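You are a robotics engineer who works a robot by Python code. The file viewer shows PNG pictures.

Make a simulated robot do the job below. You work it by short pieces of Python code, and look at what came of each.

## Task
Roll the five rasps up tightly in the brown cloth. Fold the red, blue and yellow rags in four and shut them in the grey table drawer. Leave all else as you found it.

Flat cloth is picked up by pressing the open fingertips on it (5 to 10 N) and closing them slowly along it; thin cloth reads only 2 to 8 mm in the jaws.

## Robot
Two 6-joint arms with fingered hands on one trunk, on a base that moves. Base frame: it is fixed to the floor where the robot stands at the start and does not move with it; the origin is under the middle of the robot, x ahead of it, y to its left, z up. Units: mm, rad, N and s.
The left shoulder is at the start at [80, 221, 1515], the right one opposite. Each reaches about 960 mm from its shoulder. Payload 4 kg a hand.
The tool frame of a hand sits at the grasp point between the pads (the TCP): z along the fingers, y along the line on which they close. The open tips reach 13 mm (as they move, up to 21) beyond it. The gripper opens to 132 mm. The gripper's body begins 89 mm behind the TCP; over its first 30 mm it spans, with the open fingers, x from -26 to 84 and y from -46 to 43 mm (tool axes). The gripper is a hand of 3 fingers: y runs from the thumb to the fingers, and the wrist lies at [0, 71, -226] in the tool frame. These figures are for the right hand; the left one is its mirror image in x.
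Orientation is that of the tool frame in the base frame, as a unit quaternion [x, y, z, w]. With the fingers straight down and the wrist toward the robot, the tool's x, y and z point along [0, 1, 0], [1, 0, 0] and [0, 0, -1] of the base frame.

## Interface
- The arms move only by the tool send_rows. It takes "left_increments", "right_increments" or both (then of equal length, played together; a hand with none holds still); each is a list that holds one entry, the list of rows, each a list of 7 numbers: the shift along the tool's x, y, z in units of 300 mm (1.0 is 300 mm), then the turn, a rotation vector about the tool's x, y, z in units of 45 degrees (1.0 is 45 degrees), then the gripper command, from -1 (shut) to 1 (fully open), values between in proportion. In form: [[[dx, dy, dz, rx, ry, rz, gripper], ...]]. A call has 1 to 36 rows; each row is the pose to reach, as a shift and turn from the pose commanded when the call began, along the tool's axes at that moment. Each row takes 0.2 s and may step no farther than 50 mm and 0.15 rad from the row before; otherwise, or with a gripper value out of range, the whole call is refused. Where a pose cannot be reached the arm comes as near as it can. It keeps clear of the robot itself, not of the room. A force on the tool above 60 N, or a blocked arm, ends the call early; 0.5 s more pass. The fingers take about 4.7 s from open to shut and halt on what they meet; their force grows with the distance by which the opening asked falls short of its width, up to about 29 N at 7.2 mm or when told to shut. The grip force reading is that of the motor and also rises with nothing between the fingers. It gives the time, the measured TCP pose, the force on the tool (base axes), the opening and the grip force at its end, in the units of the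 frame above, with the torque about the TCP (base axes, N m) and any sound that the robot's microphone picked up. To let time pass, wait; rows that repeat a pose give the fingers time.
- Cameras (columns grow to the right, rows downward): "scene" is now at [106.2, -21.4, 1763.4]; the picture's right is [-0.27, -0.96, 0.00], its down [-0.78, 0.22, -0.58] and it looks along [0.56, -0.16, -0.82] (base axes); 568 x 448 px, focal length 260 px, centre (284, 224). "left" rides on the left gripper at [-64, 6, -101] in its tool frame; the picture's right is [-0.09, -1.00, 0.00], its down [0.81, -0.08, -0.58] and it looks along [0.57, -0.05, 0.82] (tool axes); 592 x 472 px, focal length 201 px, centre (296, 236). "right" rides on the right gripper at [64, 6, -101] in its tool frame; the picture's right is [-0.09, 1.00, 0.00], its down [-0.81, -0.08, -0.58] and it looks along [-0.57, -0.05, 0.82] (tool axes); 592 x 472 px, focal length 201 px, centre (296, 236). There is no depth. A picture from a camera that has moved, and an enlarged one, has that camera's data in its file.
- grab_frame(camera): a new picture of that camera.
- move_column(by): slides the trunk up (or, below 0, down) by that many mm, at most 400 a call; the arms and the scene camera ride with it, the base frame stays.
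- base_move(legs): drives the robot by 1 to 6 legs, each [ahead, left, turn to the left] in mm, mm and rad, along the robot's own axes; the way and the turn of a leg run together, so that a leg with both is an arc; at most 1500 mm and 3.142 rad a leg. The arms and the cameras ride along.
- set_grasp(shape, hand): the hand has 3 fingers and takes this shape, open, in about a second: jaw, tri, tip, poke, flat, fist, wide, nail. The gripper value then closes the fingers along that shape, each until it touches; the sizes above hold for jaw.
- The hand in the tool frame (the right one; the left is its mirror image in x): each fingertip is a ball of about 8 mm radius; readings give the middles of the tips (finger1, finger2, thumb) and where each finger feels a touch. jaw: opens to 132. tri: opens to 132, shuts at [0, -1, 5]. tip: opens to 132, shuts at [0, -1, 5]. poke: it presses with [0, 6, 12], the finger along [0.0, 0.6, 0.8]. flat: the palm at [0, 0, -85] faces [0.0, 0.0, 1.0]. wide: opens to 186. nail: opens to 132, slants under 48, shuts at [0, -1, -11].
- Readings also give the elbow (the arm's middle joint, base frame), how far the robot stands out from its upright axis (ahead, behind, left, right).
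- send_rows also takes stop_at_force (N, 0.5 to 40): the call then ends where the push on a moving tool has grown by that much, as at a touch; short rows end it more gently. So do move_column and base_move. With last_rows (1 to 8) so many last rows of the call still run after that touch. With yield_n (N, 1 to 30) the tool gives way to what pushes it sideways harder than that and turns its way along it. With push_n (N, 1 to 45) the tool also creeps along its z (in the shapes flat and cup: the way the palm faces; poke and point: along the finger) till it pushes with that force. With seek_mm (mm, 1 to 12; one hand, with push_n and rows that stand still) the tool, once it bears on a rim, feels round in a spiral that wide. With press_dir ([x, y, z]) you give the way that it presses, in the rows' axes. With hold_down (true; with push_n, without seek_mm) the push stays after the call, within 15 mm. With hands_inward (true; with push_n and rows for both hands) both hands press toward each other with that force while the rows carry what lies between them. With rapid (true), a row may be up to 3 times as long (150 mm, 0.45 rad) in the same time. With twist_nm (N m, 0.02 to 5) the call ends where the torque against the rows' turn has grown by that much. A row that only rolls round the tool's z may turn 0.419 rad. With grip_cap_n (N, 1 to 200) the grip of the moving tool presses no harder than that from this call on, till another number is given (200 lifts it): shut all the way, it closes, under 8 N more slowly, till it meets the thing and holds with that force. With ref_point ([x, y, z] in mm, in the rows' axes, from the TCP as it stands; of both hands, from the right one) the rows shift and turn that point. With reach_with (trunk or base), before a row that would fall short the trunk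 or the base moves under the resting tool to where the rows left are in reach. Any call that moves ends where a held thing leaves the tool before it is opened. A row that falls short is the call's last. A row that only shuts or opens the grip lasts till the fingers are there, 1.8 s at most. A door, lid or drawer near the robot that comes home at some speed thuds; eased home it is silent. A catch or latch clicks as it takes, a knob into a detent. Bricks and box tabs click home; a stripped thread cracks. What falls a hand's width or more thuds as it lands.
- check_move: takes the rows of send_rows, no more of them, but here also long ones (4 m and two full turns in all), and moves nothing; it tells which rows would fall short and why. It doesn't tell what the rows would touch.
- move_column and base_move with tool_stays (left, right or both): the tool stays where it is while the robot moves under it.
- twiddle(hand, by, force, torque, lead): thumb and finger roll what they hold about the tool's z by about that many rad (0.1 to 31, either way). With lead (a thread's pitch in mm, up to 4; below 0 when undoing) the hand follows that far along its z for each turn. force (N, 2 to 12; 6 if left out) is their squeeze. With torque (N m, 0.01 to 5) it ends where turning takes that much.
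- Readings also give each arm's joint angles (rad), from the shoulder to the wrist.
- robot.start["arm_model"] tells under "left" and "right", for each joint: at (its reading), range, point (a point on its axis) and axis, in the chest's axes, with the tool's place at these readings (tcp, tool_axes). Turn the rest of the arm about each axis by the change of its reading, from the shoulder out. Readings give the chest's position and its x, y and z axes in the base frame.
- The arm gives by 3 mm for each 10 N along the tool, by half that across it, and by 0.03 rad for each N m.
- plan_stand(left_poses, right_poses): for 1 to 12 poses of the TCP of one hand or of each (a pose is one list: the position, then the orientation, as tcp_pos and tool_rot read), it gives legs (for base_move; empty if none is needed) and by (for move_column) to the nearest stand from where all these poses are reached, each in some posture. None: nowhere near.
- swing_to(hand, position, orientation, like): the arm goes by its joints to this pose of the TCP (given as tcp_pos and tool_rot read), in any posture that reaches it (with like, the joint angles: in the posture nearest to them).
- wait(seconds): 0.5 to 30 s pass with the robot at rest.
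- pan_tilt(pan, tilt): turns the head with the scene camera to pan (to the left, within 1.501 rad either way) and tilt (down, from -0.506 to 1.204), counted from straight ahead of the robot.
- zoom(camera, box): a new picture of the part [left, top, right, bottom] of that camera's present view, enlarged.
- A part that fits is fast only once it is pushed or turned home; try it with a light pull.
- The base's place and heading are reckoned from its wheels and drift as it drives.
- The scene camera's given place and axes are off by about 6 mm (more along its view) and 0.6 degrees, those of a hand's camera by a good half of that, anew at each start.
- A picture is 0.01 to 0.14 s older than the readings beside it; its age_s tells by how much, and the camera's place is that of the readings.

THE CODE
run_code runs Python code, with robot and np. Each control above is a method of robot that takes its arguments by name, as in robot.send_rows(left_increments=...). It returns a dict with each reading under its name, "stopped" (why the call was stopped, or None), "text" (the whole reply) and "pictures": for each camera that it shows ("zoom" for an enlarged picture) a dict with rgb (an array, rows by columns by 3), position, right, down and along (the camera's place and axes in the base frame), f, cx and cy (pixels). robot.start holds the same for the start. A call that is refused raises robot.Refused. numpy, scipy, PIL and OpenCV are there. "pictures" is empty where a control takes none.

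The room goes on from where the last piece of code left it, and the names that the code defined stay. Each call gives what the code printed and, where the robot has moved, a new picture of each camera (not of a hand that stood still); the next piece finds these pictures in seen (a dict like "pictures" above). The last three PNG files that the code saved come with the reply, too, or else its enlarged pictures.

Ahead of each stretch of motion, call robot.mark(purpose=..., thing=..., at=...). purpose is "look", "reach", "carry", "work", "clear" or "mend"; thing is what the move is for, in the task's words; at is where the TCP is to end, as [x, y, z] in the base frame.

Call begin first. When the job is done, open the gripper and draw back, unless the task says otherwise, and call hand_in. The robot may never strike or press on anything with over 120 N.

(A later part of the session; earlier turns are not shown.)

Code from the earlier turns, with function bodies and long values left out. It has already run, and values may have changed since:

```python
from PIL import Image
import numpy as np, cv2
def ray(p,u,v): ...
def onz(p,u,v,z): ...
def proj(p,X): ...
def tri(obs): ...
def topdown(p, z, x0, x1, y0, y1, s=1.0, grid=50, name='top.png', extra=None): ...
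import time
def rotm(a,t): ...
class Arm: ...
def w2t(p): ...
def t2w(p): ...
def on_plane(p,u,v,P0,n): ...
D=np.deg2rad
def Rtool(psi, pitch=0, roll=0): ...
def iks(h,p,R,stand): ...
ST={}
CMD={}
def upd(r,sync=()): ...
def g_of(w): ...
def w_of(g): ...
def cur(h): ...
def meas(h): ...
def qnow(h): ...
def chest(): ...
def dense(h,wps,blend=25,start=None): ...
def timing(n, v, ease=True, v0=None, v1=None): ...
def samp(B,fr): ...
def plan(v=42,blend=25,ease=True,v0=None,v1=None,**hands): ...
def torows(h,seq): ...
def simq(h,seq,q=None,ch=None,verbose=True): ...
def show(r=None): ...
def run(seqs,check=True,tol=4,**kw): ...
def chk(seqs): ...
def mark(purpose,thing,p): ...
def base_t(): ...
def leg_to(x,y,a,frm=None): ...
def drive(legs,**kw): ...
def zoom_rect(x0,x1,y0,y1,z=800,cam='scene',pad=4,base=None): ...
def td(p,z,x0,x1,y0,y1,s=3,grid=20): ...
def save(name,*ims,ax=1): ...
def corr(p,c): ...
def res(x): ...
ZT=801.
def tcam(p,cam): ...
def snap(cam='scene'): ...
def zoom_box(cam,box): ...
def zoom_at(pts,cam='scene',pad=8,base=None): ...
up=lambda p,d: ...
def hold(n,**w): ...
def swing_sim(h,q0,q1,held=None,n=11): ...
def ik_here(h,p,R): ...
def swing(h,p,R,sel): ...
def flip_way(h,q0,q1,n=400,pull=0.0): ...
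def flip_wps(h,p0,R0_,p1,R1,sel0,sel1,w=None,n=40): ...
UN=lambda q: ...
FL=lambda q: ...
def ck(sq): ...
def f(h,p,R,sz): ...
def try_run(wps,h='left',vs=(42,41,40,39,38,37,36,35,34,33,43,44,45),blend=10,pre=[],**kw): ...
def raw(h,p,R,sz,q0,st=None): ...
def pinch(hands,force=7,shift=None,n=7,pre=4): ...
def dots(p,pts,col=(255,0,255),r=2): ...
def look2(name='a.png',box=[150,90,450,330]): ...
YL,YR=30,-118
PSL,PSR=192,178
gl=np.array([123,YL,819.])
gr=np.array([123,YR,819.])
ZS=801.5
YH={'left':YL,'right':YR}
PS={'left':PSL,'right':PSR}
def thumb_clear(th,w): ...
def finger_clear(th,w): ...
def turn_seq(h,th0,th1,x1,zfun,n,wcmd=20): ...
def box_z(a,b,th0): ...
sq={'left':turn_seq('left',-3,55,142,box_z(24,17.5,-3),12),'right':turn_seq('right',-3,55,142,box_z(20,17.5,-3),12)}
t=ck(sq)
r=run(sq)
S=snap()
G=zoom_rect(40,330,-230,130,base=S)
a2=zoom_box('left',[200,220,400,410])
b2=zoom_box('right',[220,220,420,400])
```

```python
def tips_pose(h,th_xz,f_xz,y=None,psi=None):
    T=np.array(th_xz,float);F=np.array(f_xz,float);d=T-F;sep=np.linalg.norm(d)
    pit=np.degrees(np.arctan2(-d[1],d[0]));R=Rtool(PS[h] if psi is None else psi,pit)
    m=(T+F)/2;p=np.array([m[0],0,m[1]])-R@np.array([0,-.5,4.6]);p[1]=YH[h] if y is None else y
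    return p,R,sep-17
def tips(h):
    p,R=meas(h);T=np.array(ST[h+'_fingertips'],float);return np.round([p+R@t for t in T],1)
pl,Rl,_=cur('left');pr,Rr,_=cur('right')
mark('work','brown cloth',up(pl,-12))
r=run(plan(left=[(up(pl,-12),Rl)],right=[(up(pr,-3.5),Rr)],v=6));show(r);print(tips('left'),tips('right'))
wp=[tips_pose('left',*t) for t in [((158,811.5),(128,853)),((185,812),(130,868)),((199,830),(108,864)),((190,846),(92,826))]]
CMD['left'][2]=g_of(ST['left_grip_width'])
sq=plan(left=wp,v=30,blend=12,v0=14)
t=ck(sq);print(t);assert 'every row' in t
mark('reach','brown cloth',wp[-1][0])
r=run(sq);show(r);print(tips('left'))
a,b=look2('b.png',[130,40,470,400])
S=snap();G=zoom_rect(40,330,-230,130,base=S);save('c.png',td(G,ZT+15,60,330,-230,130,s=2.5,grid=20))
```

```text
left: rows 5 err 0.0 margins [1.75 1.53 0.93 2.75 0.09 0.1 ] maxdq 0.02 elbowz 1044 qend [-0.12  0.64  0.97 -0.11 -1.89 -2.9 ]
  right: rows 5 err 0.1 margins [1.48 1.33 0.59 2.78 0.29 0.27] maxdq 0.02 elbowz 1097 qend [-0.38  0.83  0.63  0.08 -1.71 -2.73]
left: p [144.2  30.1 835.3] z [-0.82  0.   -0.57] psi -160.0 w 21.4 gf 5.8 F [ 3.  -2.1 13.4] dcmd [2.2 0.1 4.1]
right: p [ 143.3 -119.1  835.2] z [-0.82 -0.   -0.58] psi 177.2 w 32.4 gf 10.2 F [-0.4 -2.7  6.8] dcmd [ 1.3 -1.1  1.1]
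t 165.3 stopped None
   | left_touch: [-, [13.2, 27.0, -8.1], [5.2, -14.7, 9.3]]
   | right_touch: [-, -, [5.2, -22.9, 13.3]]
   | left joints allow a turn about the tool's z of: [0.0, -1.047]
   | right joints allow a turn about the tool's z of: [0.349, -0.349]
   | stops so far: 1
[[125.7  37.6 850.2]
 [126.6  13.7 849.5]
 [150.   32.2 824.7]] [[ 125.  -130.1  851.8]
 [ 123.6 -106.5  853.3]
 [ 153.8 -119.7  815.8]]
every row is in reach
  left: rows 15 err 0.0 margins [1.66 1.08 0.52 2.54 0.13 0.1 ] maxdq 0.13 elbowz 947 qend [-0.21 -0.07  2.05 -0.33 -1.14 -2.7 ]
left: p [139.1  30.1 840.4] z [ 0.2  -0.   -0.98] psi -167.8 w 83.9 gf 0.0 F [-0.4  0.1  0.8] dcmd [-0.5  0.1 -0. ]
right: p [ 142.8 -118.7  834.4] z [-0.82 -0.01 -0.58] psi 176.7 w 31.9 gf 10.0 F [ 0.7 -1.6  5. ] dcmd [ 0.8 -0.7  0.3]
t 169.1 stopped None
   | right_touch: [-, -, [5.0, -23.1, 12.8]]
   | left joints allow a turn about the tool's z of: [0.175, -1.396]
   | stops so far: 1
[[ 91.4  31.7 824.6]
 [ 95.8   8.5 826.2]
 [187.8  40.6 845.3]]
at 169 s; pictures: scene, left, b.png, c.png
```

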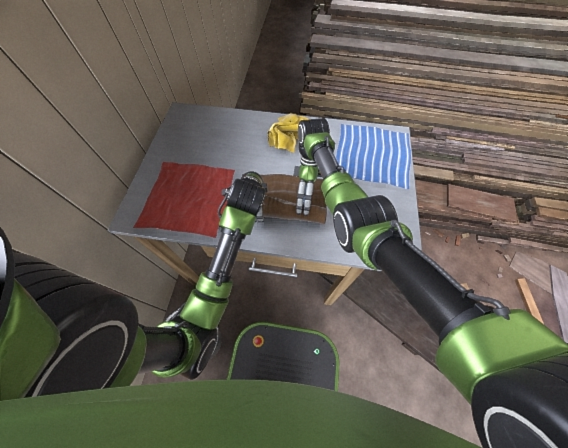

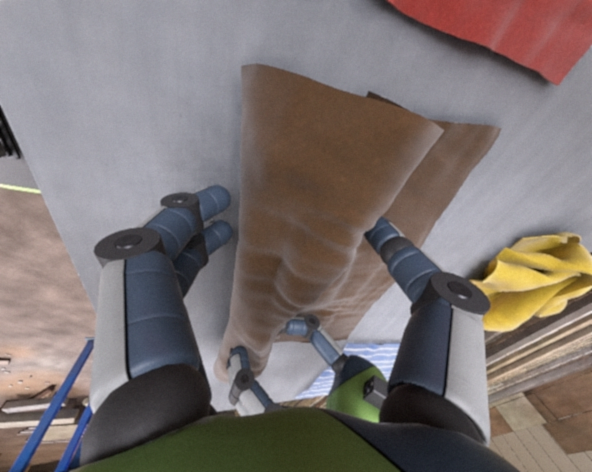

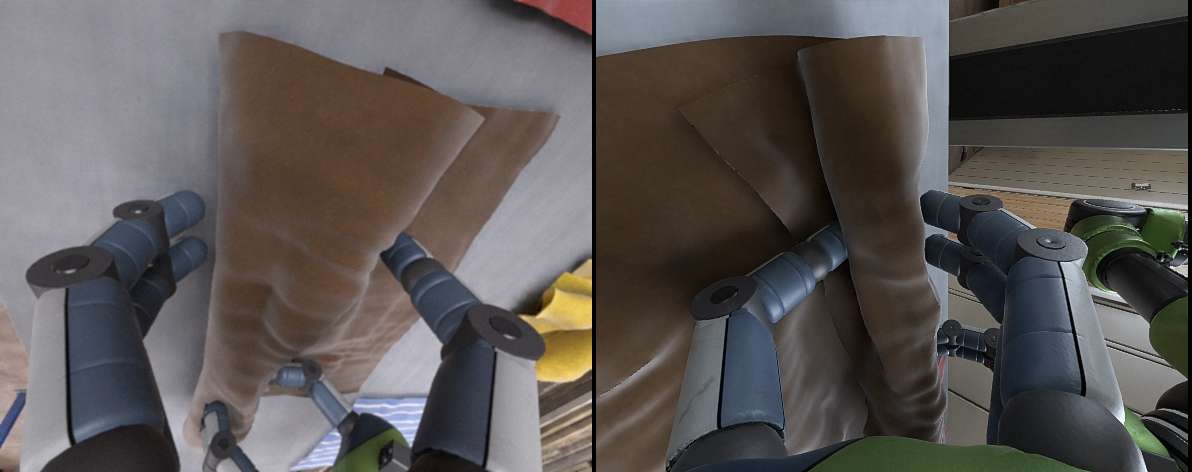

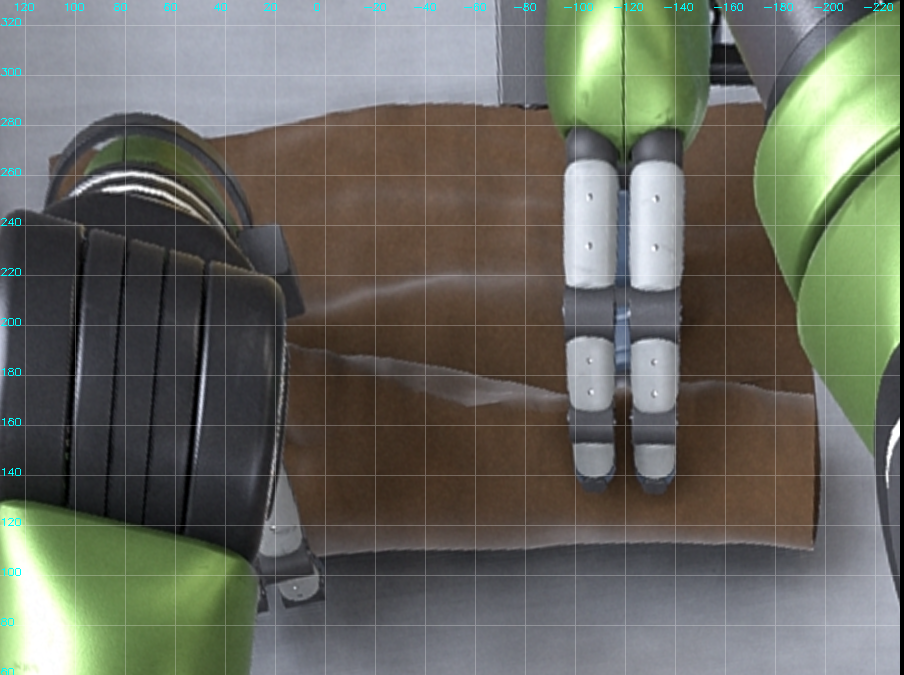

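```python
a2=zoom_box('left',[320,60,520,260]);a3=zoom_box('left',[200,240,400,410]);b2=zoom_box('right',[240,250,400,390]);save('a.png',a2['rgb'],a3['rgb']);save('b.png',b2['rgb'],G['rgb'])
L=snap('left')
for z in (803,815,830,845):print(z,onz(L,443,130,z),onz(L,370,92,z),onz(L,245,65,z),onz(L,240,230,z))
```

```text
803 [231.88 102.85 803.  ] [168.52 105.66 803.  ] [ 99.42  95.72 803.  ] [111.09  -4.07 803.  ]
815 [219.93 101.91 815.  ] [162.34 104.46 815.  ] [ 99.53  95.43 815.  ] [110.14   4.72 815.  ]
830 [205.   100.73 830.  ] [154.62 102.97 830.  ] [ 99.67  95.06 830.  ] [108.95  15.71 830.  ]
845 [190.07  99.55 845.  ] [146.89 101.47 845.  ] [ 99.81  94.69 845.  ] [107.76  26.69 845.  ]
at 169 s; pictures: a.png, b.png
```

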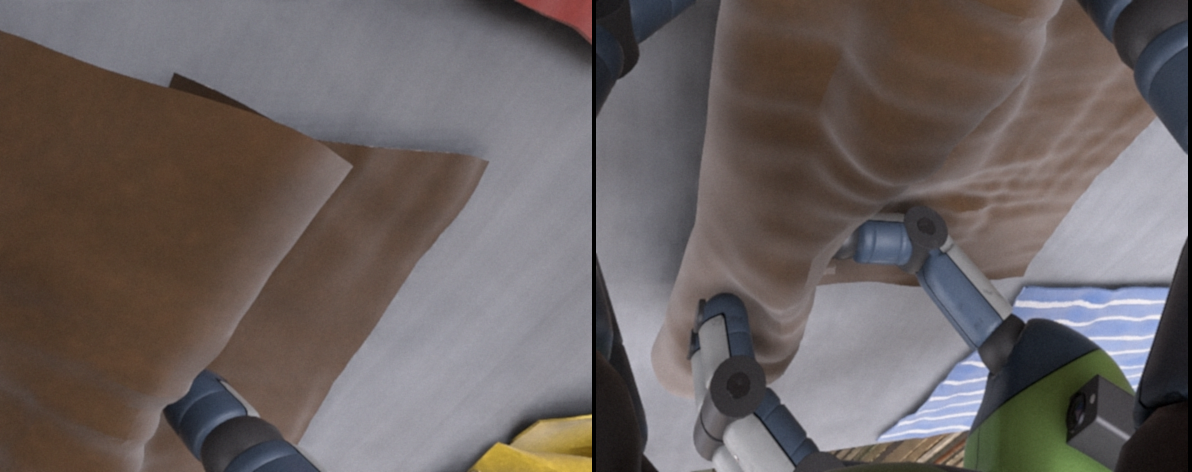

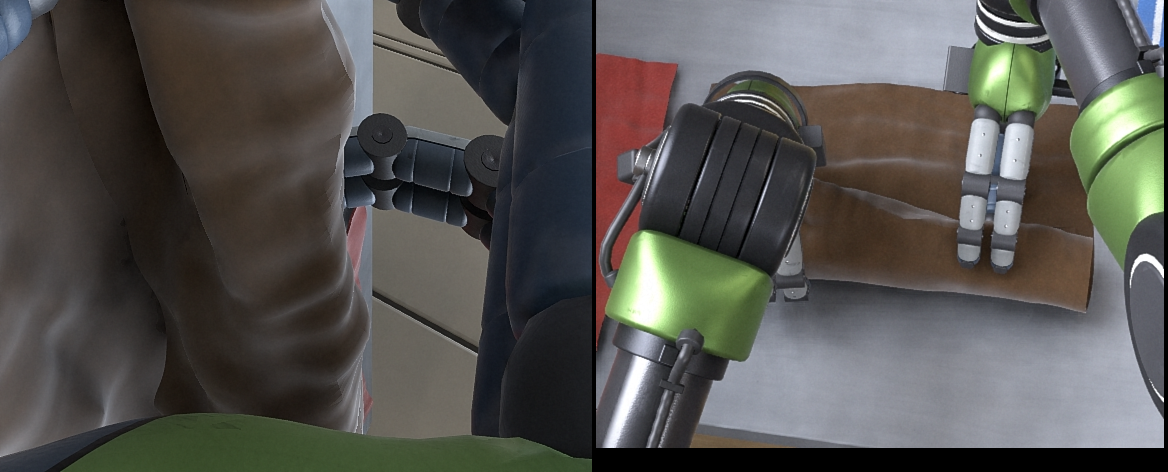

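```python
wp=[tips_pose('left',*t) for t in [((198,848),(90,813)),((180,840),(103,812)),((164,831),(113,812))]]
print([(np.round(p),round(w)) for p,R,w in wp])
sq=plan(left=wp,v=5,blend=3,ease=False);print([round(s[2],1) for s in sq['left']])
sq['left']+=[sq['left'][-1]]
mark('work','brown cloth',wp[-1][0])
r=run(sq);show(r);print(tips('left'),tips('right'))
a,b=look2('b.png',[130,40,470,400])
S=snap();G=zoom_rect(40,330,-230,130,base=S);save('c.png',td(G,ZT+15,60,330,-230,130,s=2.5,grid=20))
```

```text
[(array([142.,  30., 835.]), 97), (array([139.,  30., 830.]), 65), (array([136.,  30., 826.]), 37)]
[np.float64(84.8), np.float64(86.6), np.float64(88.3), np.float64(90.1), np.float64(91.9), np.float64(93.6), np.float64(95.4), np.float64(92.6), np.float64(83.8), np.float64(74.5), np.float64(65.2), np.float64(56.0), np.float64(46.7), np.float64(37.4)]
  left: rows 15 err 0.1 margins [1.63 0.97 0.51 2.43 0.89 0.31] maxdq 0.02 elbowz 946 qend [-0.23 -0.18  2.05 -0.43 -0.9  -2.58]
left: p [136.7  30.6 825.2] z [ 0.35  0.   -0.94] psi -167.3 w 35.3 gf 6.1 F [-1.   0.8  0.9] dcmd [ 0.3  0.6 -0.4]
right: p [ 142.8 -118.6  834.4] z [-0.82 -0.01 -0.58] psi 176.7 w 31.5 gf 10.4 F [-0.7 -1.9  6.1] dcmd [ 0.8 -0.6  0.3]
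t 172.7 stopped None
   | left_touch: [-, [13.6, 21.2, -1.4], -]
   | right_touch: [-, -, [4.3, -23.2, 13.1]]
   | left joints allow a turn about the tool's z of: [0.175, -1.745]
   | stops so far: 1
[[115.5  37.8 812.7]
 [117.   13.9 812.3]
 [157.4  34.9 830.5]] [[ 124.5 -129.6  851.1]
 [ 124.4 -105.4  851.6]
 [ 153.2 -119.4  815. ]]
at 174 s; pictures: scene, left, b.png, c.png
```

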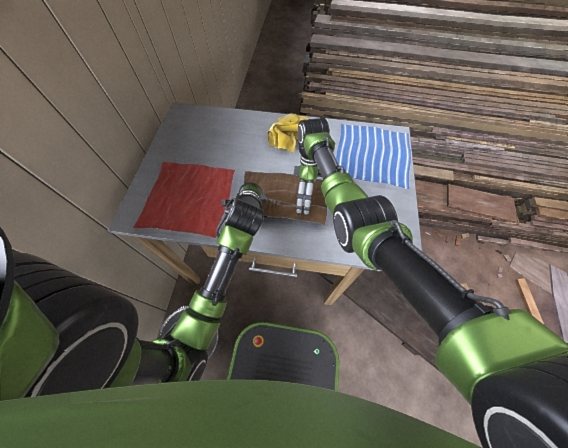

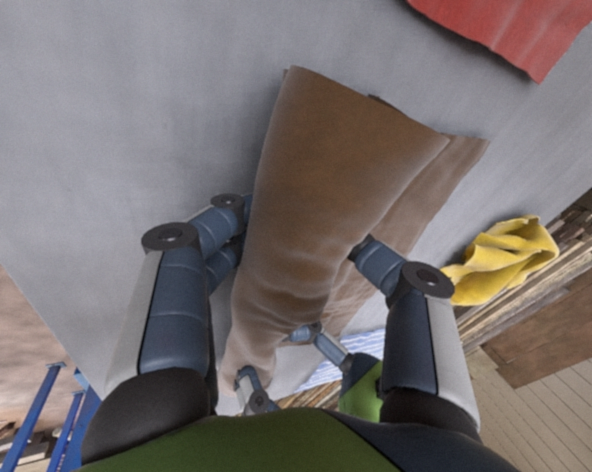

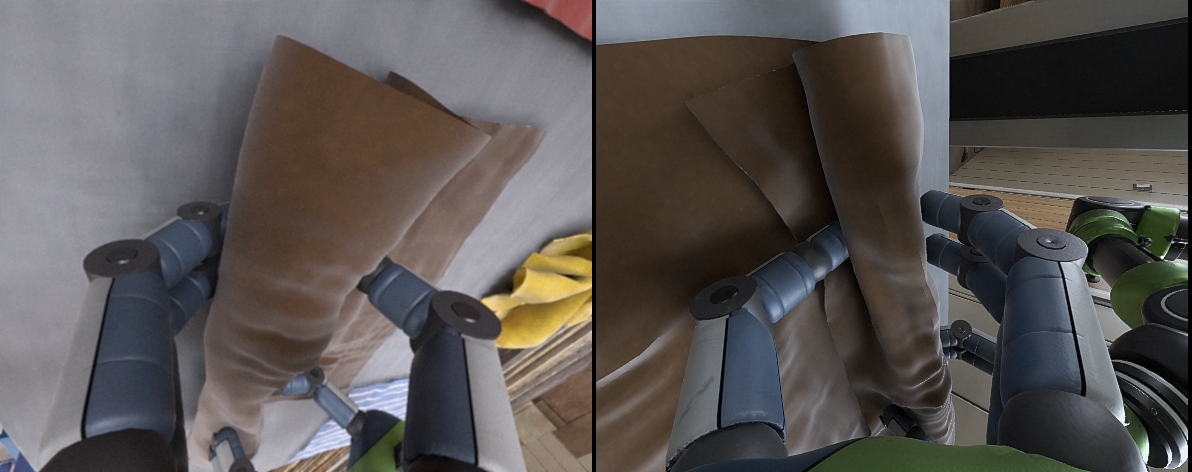

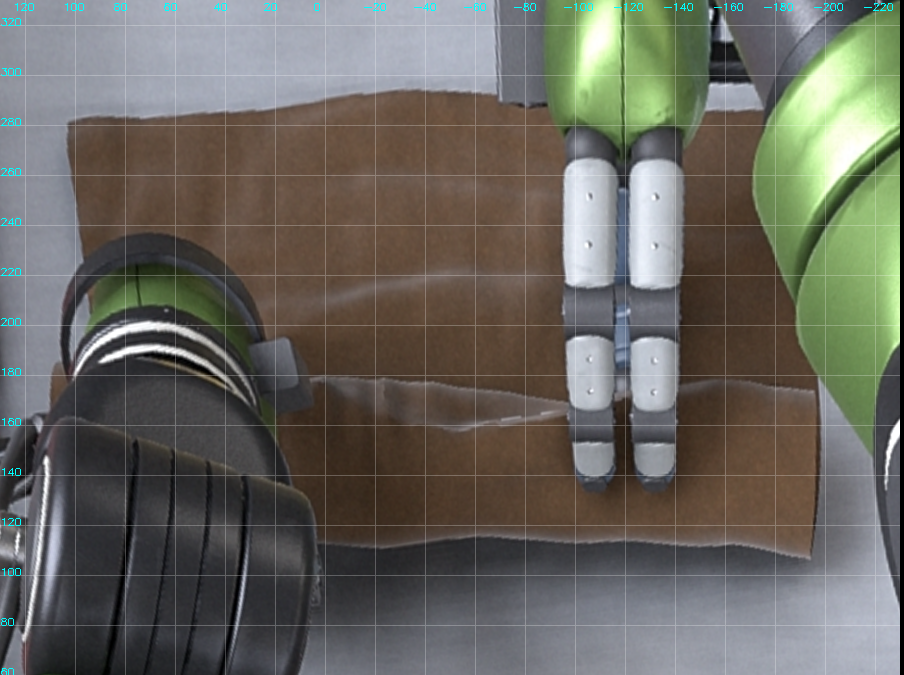

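```python
wp=[tips_pose('right',*t) for t in [((160,812),(122,860)),((190,812),(130,872)),((203,832),(112,872)),((190,858),(100,850))]]
CMD['right'][2]=g_of(ST['right_grip_width'])
sq=plan(right=wp,v=26,blend=12,v0=12)
t=ck(sq);print(t);assert 'every row' in t
mark('reach','brown cloth',wp[-1][0])
r=run(sq);show(r);print(tips('left'),tips('right'))
a,b=look2('b.png',[130,40,470,400])
S=snap();G=zoom_rect(40,330,-230,130,base=S);save('c.png',td(G,ZT+15,60,330,-230,130,s=2.5,grid=20))
```

```text
every row is in reach
  right: rows 16 err 0.0 margins [1.28 1.34 0.66 2.43 0.28 0.27] maxdq 0.13 elbowz 963 qend [-0.59  0.19  1.83 -0.43 -1.36 -2.57]
left: p [136.6  30.4 825.4] z [ 0.35  0.   -0.94] psi -167.3 w 29.3 gf 0.6 F [-1.4  0.6  0.9] dcmd [ 0.2  0.4 -0.2]
right: p [ 143.8 -118.7  857.9] z [ 0.09  0.   -1.  ] psi 177.8 w 74.3 gf 0.1 F [0.6 0.5 0.9] dcmd [-0.3 -0.7 -0.6]
t 177.2 stopped None
   | right joints allow a turn about the tool's z of: [1.222, -0.349]
   | stops so far: 1
[[116.9  37.2 811.9]
 [118.7  13.7 813. ]
 [159.5  34.7 829. ]] [[  99.5 -129.6  849.7]
 [  99.9 -104.4  848.6]
 [ 190.6 -120.2  857.2]]
at 177 s; pictures: scene, right, b.png, c.png
```

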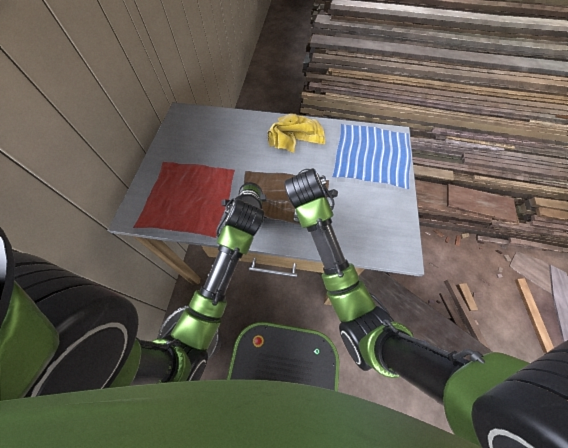

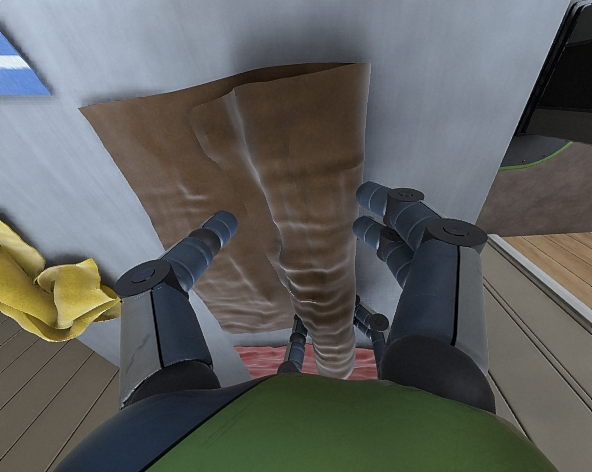

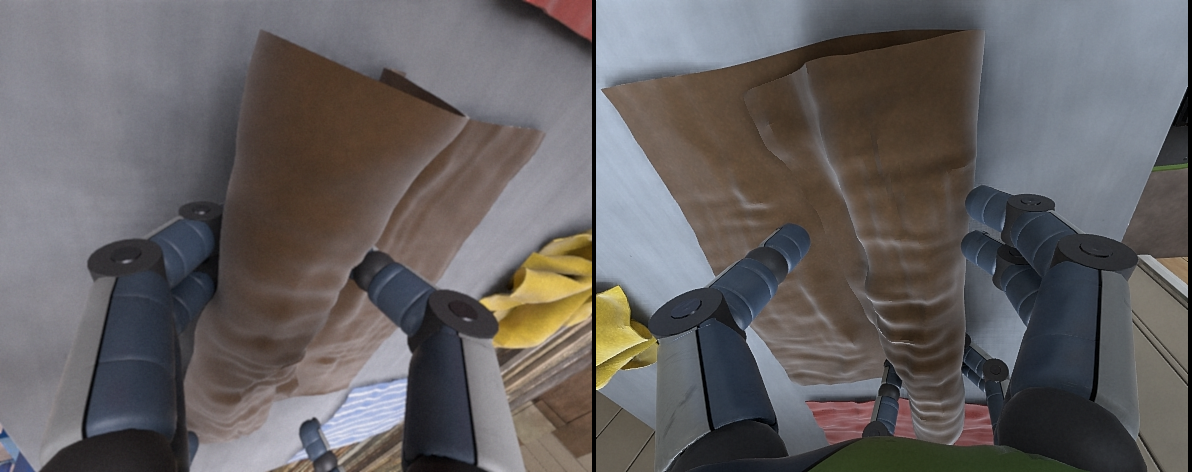

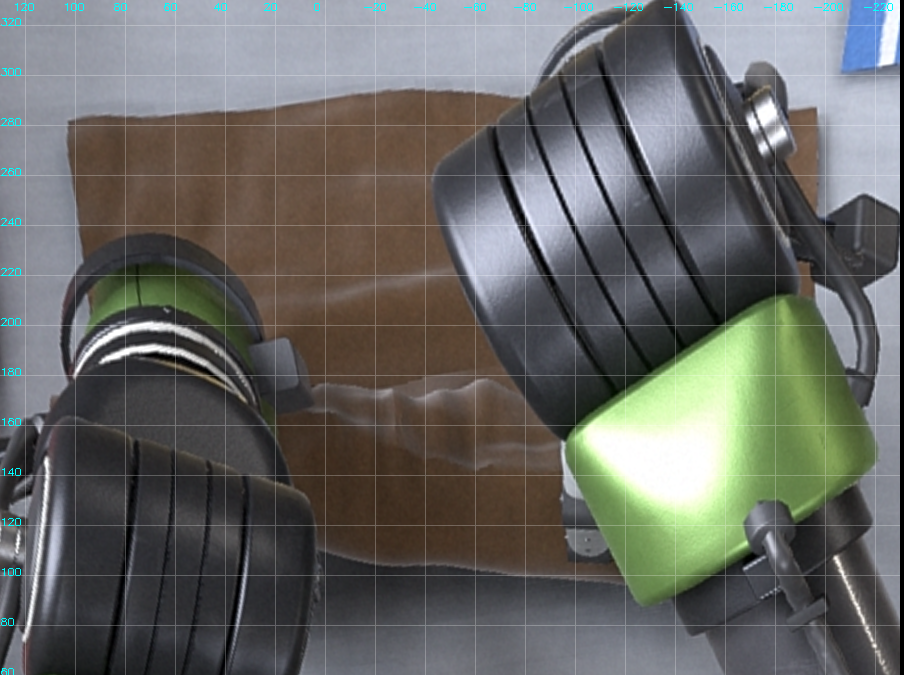

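```python
wp=[tips_pose('left',*t) for t in [((180,826),(100,814)),((205,835),(88,826)),((200,866),(95,860))]]
CMD['left'][2]=g_of(ST['left_grip_width'])
sq=plan(left=wp,v=16,blend=8,v0=8)
t=ck(sq);print(t);assert 'every row' in t
mark('mend','brown cloth',wp[-1][0])
r=run(sq);show(r)
a,b=look2('b.png',[130,20,470,400])
S=snap();G=zoom_rect(40,330,-230,130,base=S)
L=snap('left');R=snap('right')
save('c.png',td(L,ZT+8,70,300,-60,130,s=2.5),td(R,ZT+8,70,300,-230,-40,s=2.5))
```

```text
every row is in reach
  left: rows 11 err 0.0 margins [1.64 0.99 0.52 2.45 0.63 0.22] maxdq 0.06 elbowz 946 qend [-0.19  0.07  2.02 -0.27 -1.38 -2.79]
left: p [146.9  29.9 867.6] z [ 0.06 -0.   -1.  ] psi -168.1 w 89.3 gf 0.0 F [-0.3  0.1  0.1] dcmd [ 0.2 -0.1  0. ]
right: p [ 143.7 -118.8  857.6] z [ 0.09  0.   -1.  ] psi 177.8 w 74.3 gf 0.2 F [0.4 0.4 0.7] dcmd [-0.4 -0.8 -0.9]
t 179.8 stopped None
   | left joints allow a turn about the tool's z of: [0.175, -1.222]
   | stops so far: 1
at 180 s; pictures: scene, left, b.png, c.png
```

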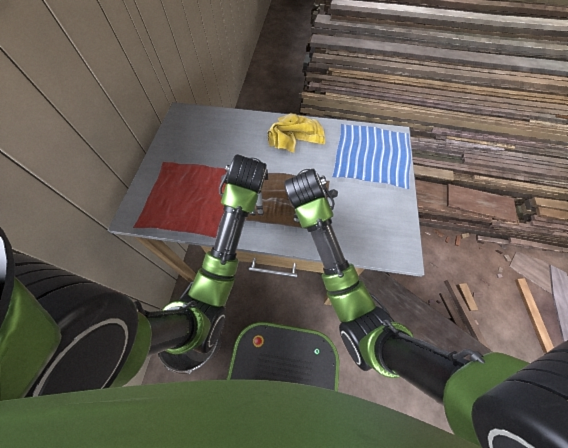

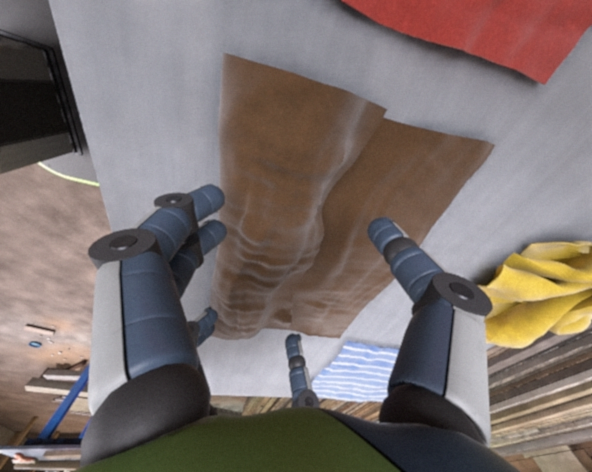

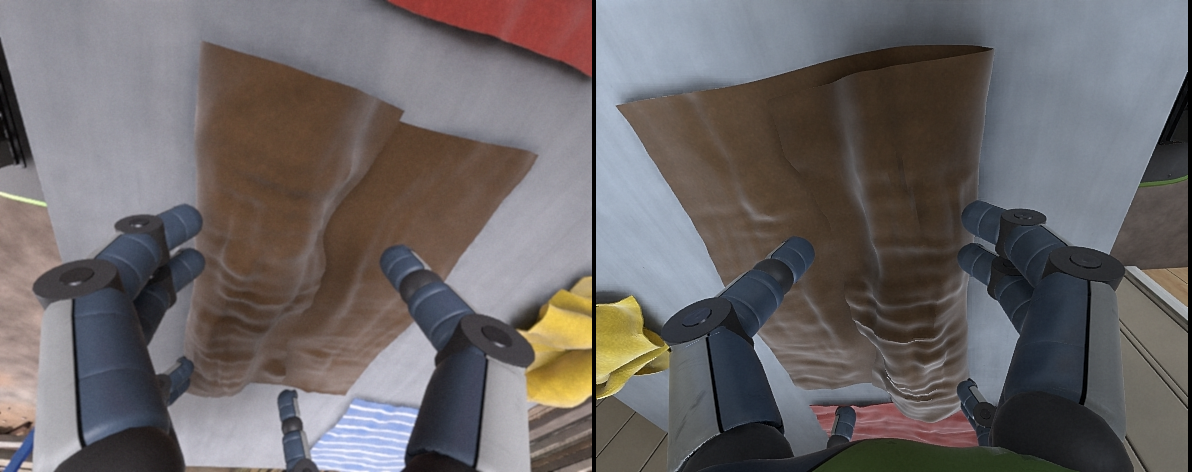

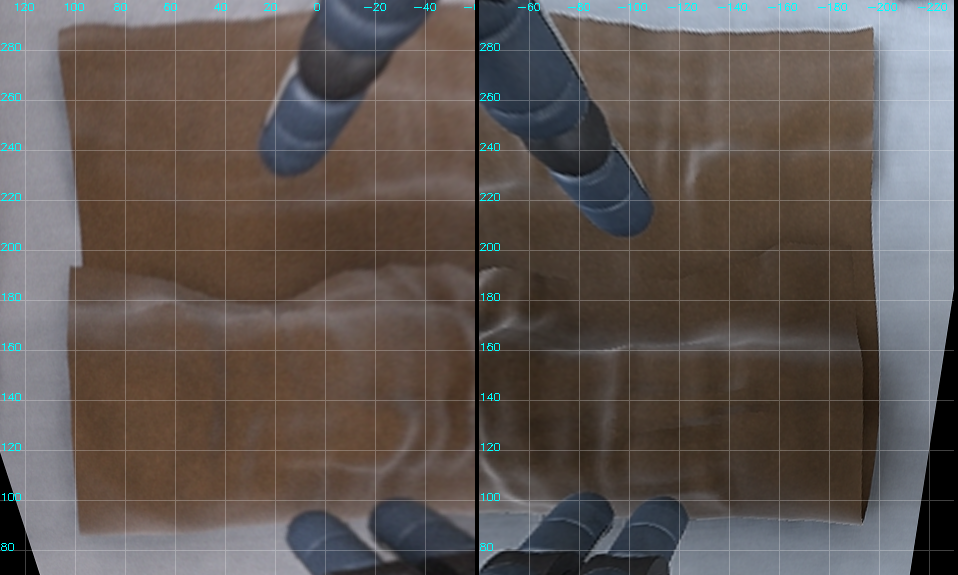

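```python
import shutil,importlib,os
print([(c,shutil.which(c)) for c in('gcc','cc','clang','g++','tcc')],os.cpu_count())
for m in('numba','matplotlib','cffi'):
    print(m,importlib.util.find_spec(m) is not None)
a2=zoom_box('left',[200,200,360,350]);b2=zoom_box('right',[240,220,400,370]);save('a.png',a2['rgb'],b2['rgb'])
save('b.png',G['rgb'])
```

```text
[('gcc', None), ('cc', None), ('clang', None), ('g++', None), ('tcc', None)] 2
numba False
matplotlib False
cffi False
at 180 s; pictures: a.png, b.png
```

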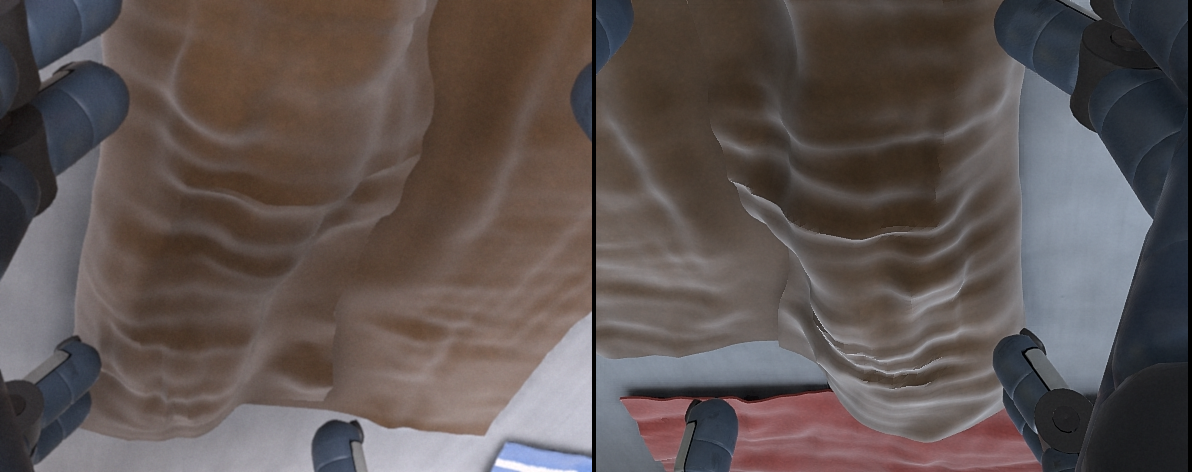

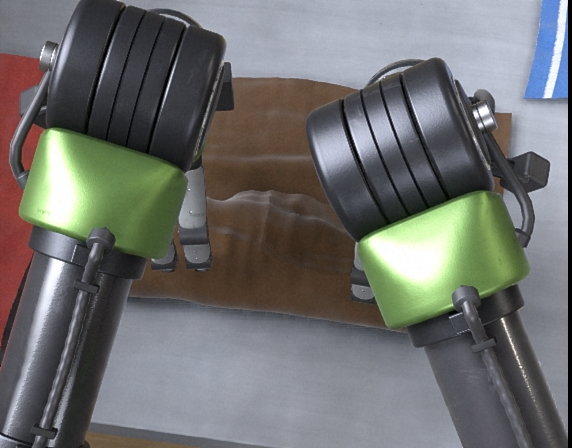

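```python
src='''
import numpy as np,cv2,copy
class Sim:
    # units: mm, N, s ; two cross-sections (left and right end), 1000 mm apart in x
    def __init__(s,poly,rasps,mu=dict(fc=1.0,ct=.5,cc=.5,rc=.4,rr=.4),EI=6.0,ds=5.):
        s.mu=mu;P=[];rad=[];typ=[];body=[];m=[];wt=[];seg=[];spr=[];s.cl=[];s.rs=[];s.fg=[]
        poly=np.array(poly,float);L=np.r_[0,np.cumsum(np.linalg.norm(np.diff(poly,axis=0),axis=1))]
        t=np.arange(0,340.1,ds);c=np.c_[np.interp(t,L,poly[:,0]),np.interp(t,L,poly[:,1])]
        b=0
        def add(p,r,ty,mm,w):
            P.append(p);rad.append(r);typ.append(ty);body.append(b);m.append(mm);wt.append(w);return len(P)-1
        for k in range(2):
            o=np.array([1000.*k,0]);ids=[add(p+o,.8,0,3e-6,.0022*ds/5) for p in c];s.cl.append(ids)
            for i,j in zip(ids[:-1],ids[1:]):seg.append((i,j));spr.append((i,j,ds))
            b+=1;rr=[]
            for x,z,a,side in rasps:
                R=np.array([[np.cos(a),-np.sin(a)],[np.sin(a),np.cos(a)]])
                if side==k:
                    ids=[add(o+[x,z]+R@np.array(q),2.,1,6e-6,.08) for q in((-8,-5),(8,-5),(8,5),(-8,5))]
                    for i in range(4):seg.append((ids[i],ids[(i+1)%4]))
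                    for i in range(4):
                        for j in range(i):spr.append((ids[i],ids[j],np.linalg.norm(P[ids[i]]-P[ids[j]])))
                else:
                    ids=[add(o+[x,z]+R@np.array(q),2.,1,8e-6,.1) for q in((-5,0),(5,0))];seg.append(tuple(ids));spr.append((ids[0],ids[1],10.))
                rr.append(ids);b+=1
            s.rs.append(rr);ff=[]
            for d in range(2):
                ids=[add(o+[100+100*d,200+20*i],r,2,3e-5,0) for i,r in enumerate((8,9,11))];seg+=[(ids[0],ids[1]),(ids[1],ids[2])];ff.append(ids)
            s.fg.append(ff);b+=1
        s.x=np.array(P);s.v=np.zeros_like(s.x);s.r=np.array(rad);s.ty=np.array(typ);s.body=np.array(body);s.m=np.array(m);s.w=np.array(wt)
        s.seg=np.array(seg);sp=np.array(spr);s.si=sp[:,0].astype(int);s.sj=sp[:,1].astype(int);s.sl=sp[:,2]
        s.b0=np.concatenate([c_[:-2] for c_ in s.cl]);s.kb=EI/ds**3
        n=len(s.x);s.T=np.zeros((n,len(s.seg)));s.Tt=np.zeros(n)
        M=np.array([[mu['cc'],mu['rc'],mu['fc']],[mu['rc'],mu['rr'],1],[mu['fc'],1,1]]);s.MU=M[s.ty[:,None],s.ty[s.seg[:,0]][None]]
        same=s.body[:,None]==s.body[s.seg[:,0]][None];far=np.abs(np.arange(n)[:,None]-s.seg[:,0][None]-.5)>2
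        s.ok=~same|((s.ty==0)[:,None]&far);s.sr=np.minimum(s.r[s.seg[:,0]],s.r[s.seg[:,1]])
        s.fi=np.array(s.fg).reshape(-1);s.tgt=s.x[s.fi].copy();s.pose=None
        s.ra=np.array([[r[0] for r in rr] for rr in s.rs]);s.rb=np.array([[r[1] for r in rr] for rr in s.rs]);s.frames=[];s.fmax=0
    def hand(s,T,F):
        T=np.array(T,float);F=np.array(F,float);d=T-F;sep=np.linalg.norm(d);e=d/sep;u=np.array([-e[1],e[0]]);w=sep-17
        kn=48+.17*w-sep/2
        H=np.array([F,F-e*(.45*(kn-6)+2)+u*15,F-e*(kn-6)+u*47,T,T+e*(.45*kn)+u*16,T+e*kn+u*46])
        return np.vstack([H,H+[1000,0]])
    def nb(s):
        A=s.x[s.seg[:,0]];E=s.x[s.seg[:,1]]-A;d=s.x[:,None]-A[None];t=np.clip((d*E).sum(2)/(E*E).sum(1),0,1)
        g=np.linalg.norm(d-t[...,None]*E,axis=2)-s.r[:,None]-s.sr[None]
        if hasattr(s,'I'):s.T[:]=0;s.T[s.I,s.J]=s.tt
        s.I,s.J=np.nonzero((g<1.5)&s.ok);s.tt=s.T[s.I,s.J];s.A=s.seg[s.J,0];s.B=s.seg[s.J,1];s.RR=s.r[s.I]+s.sr[s.J];s.cmu=s.MU[s.I,s.J]
        s.idx=np.concatenate([s.I,s.A,s.B,s.si,s.sj,s.b0,s.b0+1,s.b0+2,s.ra.ravel(),s.rb.ravel()])
    def move(s,path,dur,shots=0,cap=10.):
        dt=2.5e-4;N=int(dur/dt);n=len(s.x);path=[np.array(p,float) for p in path]
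        if s.pose is None:s.pose=path[0];s.tgt=s.hand(s.pose[:2],s.pose[2:]);s.x[s.fi]=s.tgt
        K=np.array([s.pose]+path);L=np.r_[0,np.cumsum(np.abs(np.diff(K,axis=0)).max(1)+1e-3)]
        z=s.x[:,0]+1j*s.x[:,1];v=s.v[:,0]+1j*s.v[:,1];kn=6.;kt=3.;im=dt/s.m;cl=s.ty==0
        damp=np.where(cl,1-6*dt,1-12*dt);muT=np.where(s.ty==2,1.,s.mu['ct'])
        for k in range(N):
            if k%8==0:
                p=np.array([np.interp((k+8)/N*L[-1],L,K[:,i]) for i in range(4)]);tg=s.hand(p[:2],p[2:]);tg=tg[:,0]+1j*tg[:,1]
            if k%24==0:s.x=np.c_[z.real,z.imag];s.nb()
            a=z[s.A];E=z[s.B]-a;d=z[s.I]-a;t=np.clip((d/E).real,0,1);d=d-t*E;dist=np.abs(d)+1e-9;nn=d/dist
            rv=(v[s.I]-v[s.A]*(1-t)-v[s.B]*t)/nn;pen=s.RR-dist
            fn=np.maximum(kn*pen-.002*rv.real,0)*(pen>0);lim=s.cmu*fn
            s.tt=np.clip(s.tt-kt*rv.imag*dt,-lim,lim);fc=(fn+1j*s.tt)*nn
            e=z[s.sj]-z[s.si];l=np.abs(e);e=e/l;fs=(8.*(l-s.sl)+.002*((v[s.sj]-v[s.si])/e).real)*e
            e1=z[s.b0+1]-z[s.b0];e2=z[s.b0+2]-z[s.b0+1];th=np.angle(e2/e1)*s.kb
            f0=-1j*e1*th*(25/np.abs(e1)**2)*(1);f2=-1j*e2*th*(25/np.abs(e2)**2)
            er=z[s.rb]-z[s.ra];tq=150*np.angle(er[1]/er[0]);fr=(1j*er/np.abs(er)**2*np.array([tq,-tq])).ravel()
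            allf=np.concatenate([fc,-fc*(1-t),-fc*t,fs,-fs,f0,-f0-f2,f2,-fr,fr])
            f=np.bincount(s.idx,allf.real,n)+1j*(np.bincount(s.idx,allf.imag,n)-s.w)
            pen=s.r-z.imag;ft=np.maximum(kn*pen-.002*v.imag,0)*(pen>0);lim=muT*ft;s.Tt=np.clip(s.Tt-kt*v.real*dt,-lim,lim);f+=s.Tt+1j*ft
            g=3.*(tg-z[s.fi]);ag=np.abs(g)+1e-9;f[s.fi]+=g*np.minimum(1,cap/ag)-.01*v[s.fi]
            if k%100==0:s.fmax=max(s.fmax,ag.max())
            v=(v+f*im)*damp;z=z+v*dt
            if shots and (k+1)%(N//shots)==0:s.frames.append(np.c_[z.real,z.imag])
        s.x=np.c_[z.real,z.imag];s.v=np.c_[v.real,v.imag];s.pose=path[-1]
    def draw(s,x,x0=40,x1=260,sc=1.35,h=75):
        out=[]
        for k in range(2):
            im=np.full((int(h*sc),int((x1-x0)*sc),3),255,np.uint8);px=lambda p:(int((p[0]-1000*k-x0)*sc*8),int((h-4-p[1])*sc*8))
            for gx in range(0,400,50):cv2.line(im,px((gx+1000*k,0)),px((gx+1000*k,-4)),(0,0,0),1,16,3)
            for (i,j),r in zip(s.seg,s.sr):
                if abs(x[i,0]-1000*k)>500:continue
                col=[(200,40,0) if i-s.cl[k][0]<6 else (110,60,20),(230,170,60),(90,130,220)][s.ty[i]]
                cv2.line(im,px(x[i]),px(x[j]),col,max(1,int(2*r*sc)),16,3)
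            out.append(im)
        return np.vstack(out)
    def stats(s):
        o=[]
        for k in range(2):
            ids=np.concatenate(s.rs[k]);p=s.x[ids];c=(p.min(0)+p.max(0))/2;q=s.x[s.cl[k]]-c;a=np.unwrap(np.arctan2(q[:,1],q[:,0]))
            o.append(np.round([p[:,0].min()-2-1000*k,p[:,0].max()+2-1000*k,p[:,1].max()+2,(a.max()-a.min())/6.283,s.x[s.cl[k][-1],0]-1000*k],2).tolist())
        return o
    def sheet(s,per=4,**kw):
        ims=[np.pad(s.draw(x,**kw),((2,2),(2,2),(0,0))) for x in s.frames]
        while len(ims)%per:ims.append(ims[0]*0)
        return np.vstack([np.hstack(ims[i:i+per]) for i in range(0,len(ims),per)])
'''
open('sim2d.py','w').write(src)
import sys;sys.path.insert(0,os.getcwd())
import sim2d,copy;importlib.reload(sim2d)
rasps=[(116,9,0,0),(138,9,0,1),(116,18.5,0,1),(138,18.5,0,0),(116,28,0,0)]
poly=[(195,3),(178,3),(150,28),(126,37),(104,37),(92,12),(92,6),(96,.8),(400,.8)]
s0=sim2d.Sim(poly,rasps);t0=time.time()
s0.move([(200,70,90,70)],1.0,1);print(time.time()-t0,s0.stats())
s=copy.deepcopy(s0)
s.move([(178,15,80,10)],1,1);s.move([(150,15,104,10)],1.5,1)
s.move([(155,10,112,25),(160,10,122,42),(162,10,130,50)],2.5,3);s.move([(190,10,130,68),(200,40,110,68)],2,2)
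print(time.time()-t0,s.stats(),s.fmax);Image.fromarray(s.sheet()).save('a.png')
```

```text
0.5637919902801514 [[106.03, 148.02, 33.43, 1.03, 293.61], [105.99, 147.99, 23.46, 1.02, 293.65]]
4.638793706893921 [[114.4, 148.42, 39.41, 1.02, 295.12], [104.78, 148.21, 33.39, 1.02, 293.87]] 24.71669543493012
at 180 s; pictures: a.png
```

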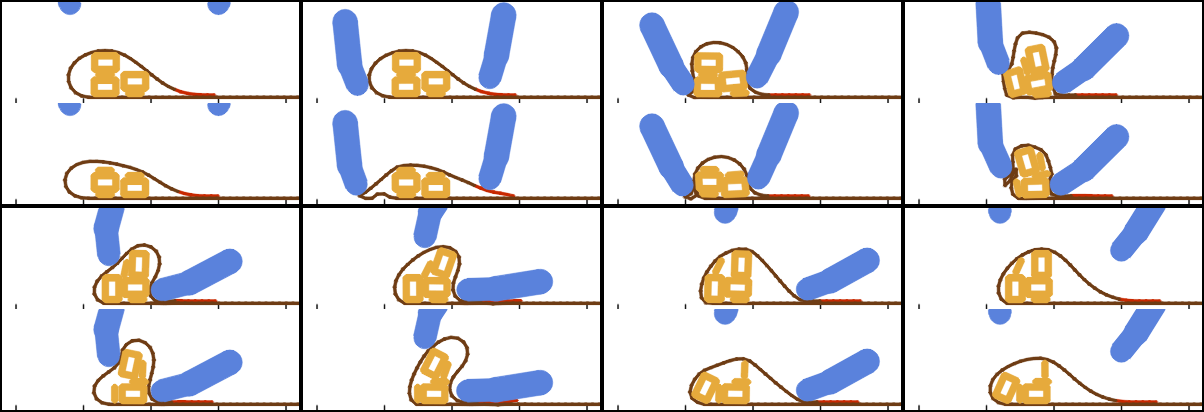

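```python
def heap(seed,x0=110):
    rg=np.random.default_rng(seed);sides=rg.permutation([0,0,0,1,1]);k=seed%3
    if k==0: xs=[(10,9),(32,9),(10,25),(32,25),(21,41)]
    elif k==1: xs=[(10,9),(31,9),(52,9),(20,25),(42,25)]
    else: xs=[(10,9),(33,9),(14,25),(36,25),(12,41)]
    return [(x0+x+rg.normal()*1,z,rg.normal()*.1,sd) for (x,z),sd in zip(xs,sides)]
def init(seed,flap,mu=None,EI=4.):
    ra=heap(seed);kw={} if mu is None else dict(mu=mu)
    # flap: cloth length from the tip to the back bottom of the pocket
    top=[(108+flap-58,52),(108,52),(100,44),(100,6),(104,.8),(500,.8)]
    s=sim2d.Sim(top,ra,EI=EI,**kw);s.move([(200,90,90,90)],1.6);return s
def ext(s):
    st=np.array(s.stats());return st[:,0].mean(),st[:,1].mean(),st[:,2].mean()
ims=[]
for seed in range(3):
    s=init(seed,105);s.frames=[s.x.copy()];xb,xf,h=ext(s);c=(xb+xf)/2;print(s.stats())
    s.move([(xf+14,50,xb-22,40),(xf+10,28,xb-16,10)],1.0,1)
    s.move([(c+24,27,c-26,10)],.8,1)
    s.move([(c+34,20,c-21,19),(c+41,10,c-11,30)],1.2,1)
    s.move([(c+62,10,c+2,39),(c+80,12,c+20,43)],1.2,1)
    s.move([(c+100,15,c+45,40)],1.,1)
    s.move([(c+100,70,c+30,70)],1.,1);print('  ',s.stats(),s.fmax);ims.append(s.sheet(7,x0=70,x1=240,sc=1.1))
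Image.fromarray(np.vstack(ims)).save('a.png')
```

```text
[[109.93, 150.04, 33.45, 0.9, 341.26], [110.27, 152.26, 23.46, 0.94, 341.33]]
   [[118.13, 198.57, 21.57, 0.95, 341.36], [113.38, 180.9, 29.47, 1.03, 341.52]] 4.670429634877025
[[111.45, 172.65, 27.49, 0.91, 341.12], [109.31, 170.42, 25.91, 0.9, 341.42]]
   [[123.33, 227.47, 29.51, 1.03, 341.67], [123.72, 186.45, 22.44, 0.94, 341.82]] 38.69618110958038
[[110.95, 155.79, 33.45, 0.95, 341.35], [112.32, 155.52, 23.46, 0.93, 341.06]]
   [[121.41, 178.25, 31.26, 0.99, 341.44], [114.96, 173.42, 24.01, 1.02, 340.74]] 4.952929808702406
at 180 s; pictures: a.png
```

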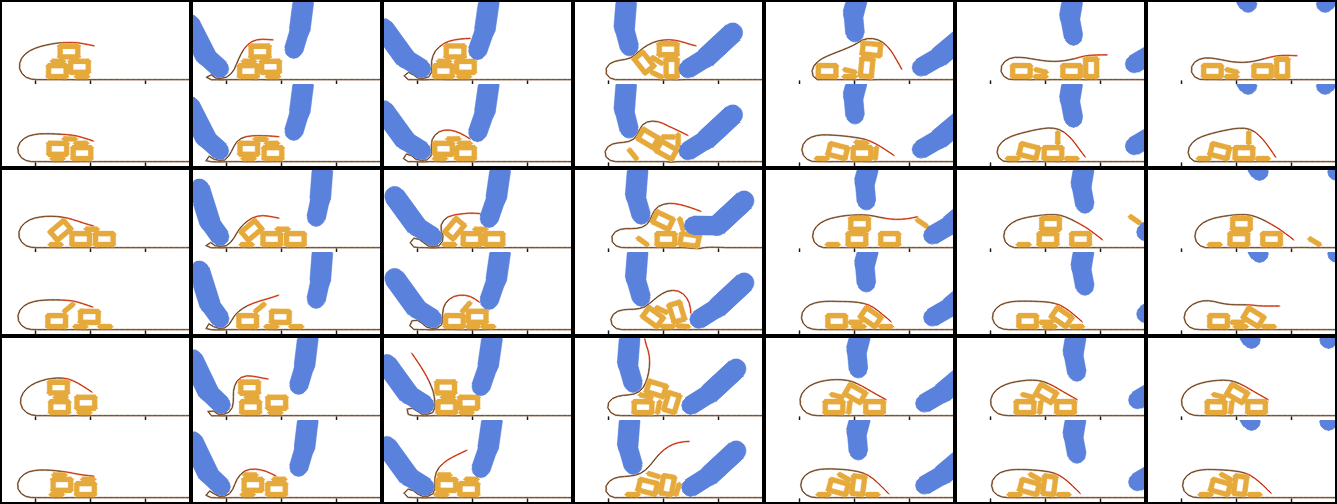

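```python
src2=src.replace("def move(s,path,dur,shots=0,cap=10.):","def move(s,path,dur,shots=0,cap=10.,pin=None,pp=None):").replace(
"            if k%100==0:s.fmax","""            if pin is not None:
                if k==0:
                    PK=np.r_[z[s.cl[0][pin]],[a_+1j*b_ for a_,b_ in pp]];PL=np.r_[0,np.cumsum(np.abs(np.diff(PK)))];pi=np.array([s.cl[0][pin],s.cl[1][pin]]);off=z[pi]-z[pi[0]]
                if k%8==0:u=(k+8)/N*PL[-1];pt=np.interp(u,PL,PK.real)+1j*np.interp(u,PL,PK.imag)+off
                f[pi]+=1.*(pt-z[pi])-.002*v[pi]
            if k%100==0:s.fmax""")
open('sim2d.py','w').write(src2);importlib.reload(sim2d)
def init(seed,flap,mu=None,EI=3.):
    ra=heap(seed,108);kw={} if mu is None else dict(mu=mu)
    top=[(108+flap-62,52),(108,52),(100,44),(100,6),(104,.8),(500,.8)]
    s=sim2d.Sim(top,ra,EI=EI,**kw);s.move([(200,190,90,190)],2.2,pin=2,pp=[(100+flap-62,25),(flap+38,6)]);s.move([(200,190,90,190)],.6);return s
ims=[]
for seed,flap in((0,150),(2,150),(1,150),(0,128)):
    s=init(seed,flap);s.frames=[s.x.copy()];xb,xf,h=ext(s);print(s.stats())
    x0=s.x[s.cl[0][-7],0]
    s.move([(200,190,90,190)],4,4,pin=-7,pp=[(x0-15,45),(200,85),(150,88),(100,62),(78,30)])
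    s.move([(200,190,90,190)],1,1);print('  ',s.stats(),s.fmax);ims.append(s.sheet(6,x0=30,x1=230,sc=1.1,h=95))
Image.fromarray(np.vstack(ims)).save('a.png')
```

```text
Traceback (most recent call last):
  File "code66", line 9, in <module>
    open('sim2d.py','w').write(src2);importlib.reload(sim2d)
                                     ~~~~~~~~~~~~~~~~^^^^^^^
ImportError: module sim2d not in sys.modules
at 180 s; pictures: none, as the robot has not moved
```

```python
NS={};exec(src2,NS);Sim=NS['Sim']
def init(seed,flap,mu=None,EI=3.):
    ra=heap(seed,108);kw={} if mu is None else dict(mu=mu)
    top=[(108+flap-62,52),(108,52),(100,44),(100,6),(104,.8),(500,.8)]
    s=Sim(top,ra,EI=EI,**kw);s.move([(200,190,90,190)],2.2,pin=2,pp=[(100+flap-62,25),(flap+38,6)]);s.move([(200,190,90,190)],.6);return s
ims=[]
for seed,flap in((0,150),(2,150),(1,150),(0,128)):
    s=init(seed,flap);s.frames=[s.x.copy()];xb,xf,h=ext(s);print(s.stats())
    x0=s.x[s.cl[0][-7],0]
    s.move([(200,190,90,190)],4,4,pin=-7,pp=[(x0-15,45),(200,85),(150,88),(100,62),(78,30)])
    s.move([(200,190,90,190)],1,1);print('  ',s.stats(),s.fmax);ims.append(s.sheet(6,x0=30,x1=230,sc=1.1,h=95))
Image.fromarray(np.vstack(ims)).save('a.png')
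```

```text
[[108.21, 148.28, 33.46, 1.03, 300.25], [108.44, 150.7, 23.46, 1.02, 300.35]]
   [[108.21, 148.28, 33.45, 1.61, 58.85], [108.44, 150.7, 23.45, 1.57, 55.51]] 1e-09
[[104.98, 154.55, 33.46, 1.03, 300.51], [110.96, 152.98, 23.52, 1.02, 300.2]]
   [[104.99, 154.51, 33.45, 1.6, 64.78], [110.96, 152.97, 23.51, 1.57, 58.14]] 1e-09
[[109.49, 170.63, 27.53, 1.02, 300.06], [107.46, 167.75, 25.95, 1.02, 300.28]]
   [[106.45, 167.77, 28.07, 1.49, 61.58], [107.46, 165.6, 26.85, 1.58, 67.05]] 1e-09
[[108.16, 148.32, 33.45, 1.03, 322.19], [108.41, 151.13, 23.46, 1.02, 322.17]]
   [[108.16, 148.32, 33.44, 1.58, 55.86], [108.41, 151.13, 23.45, 1.55, 51.31]] 1e-09
at 180 s; pictures: a.png
```

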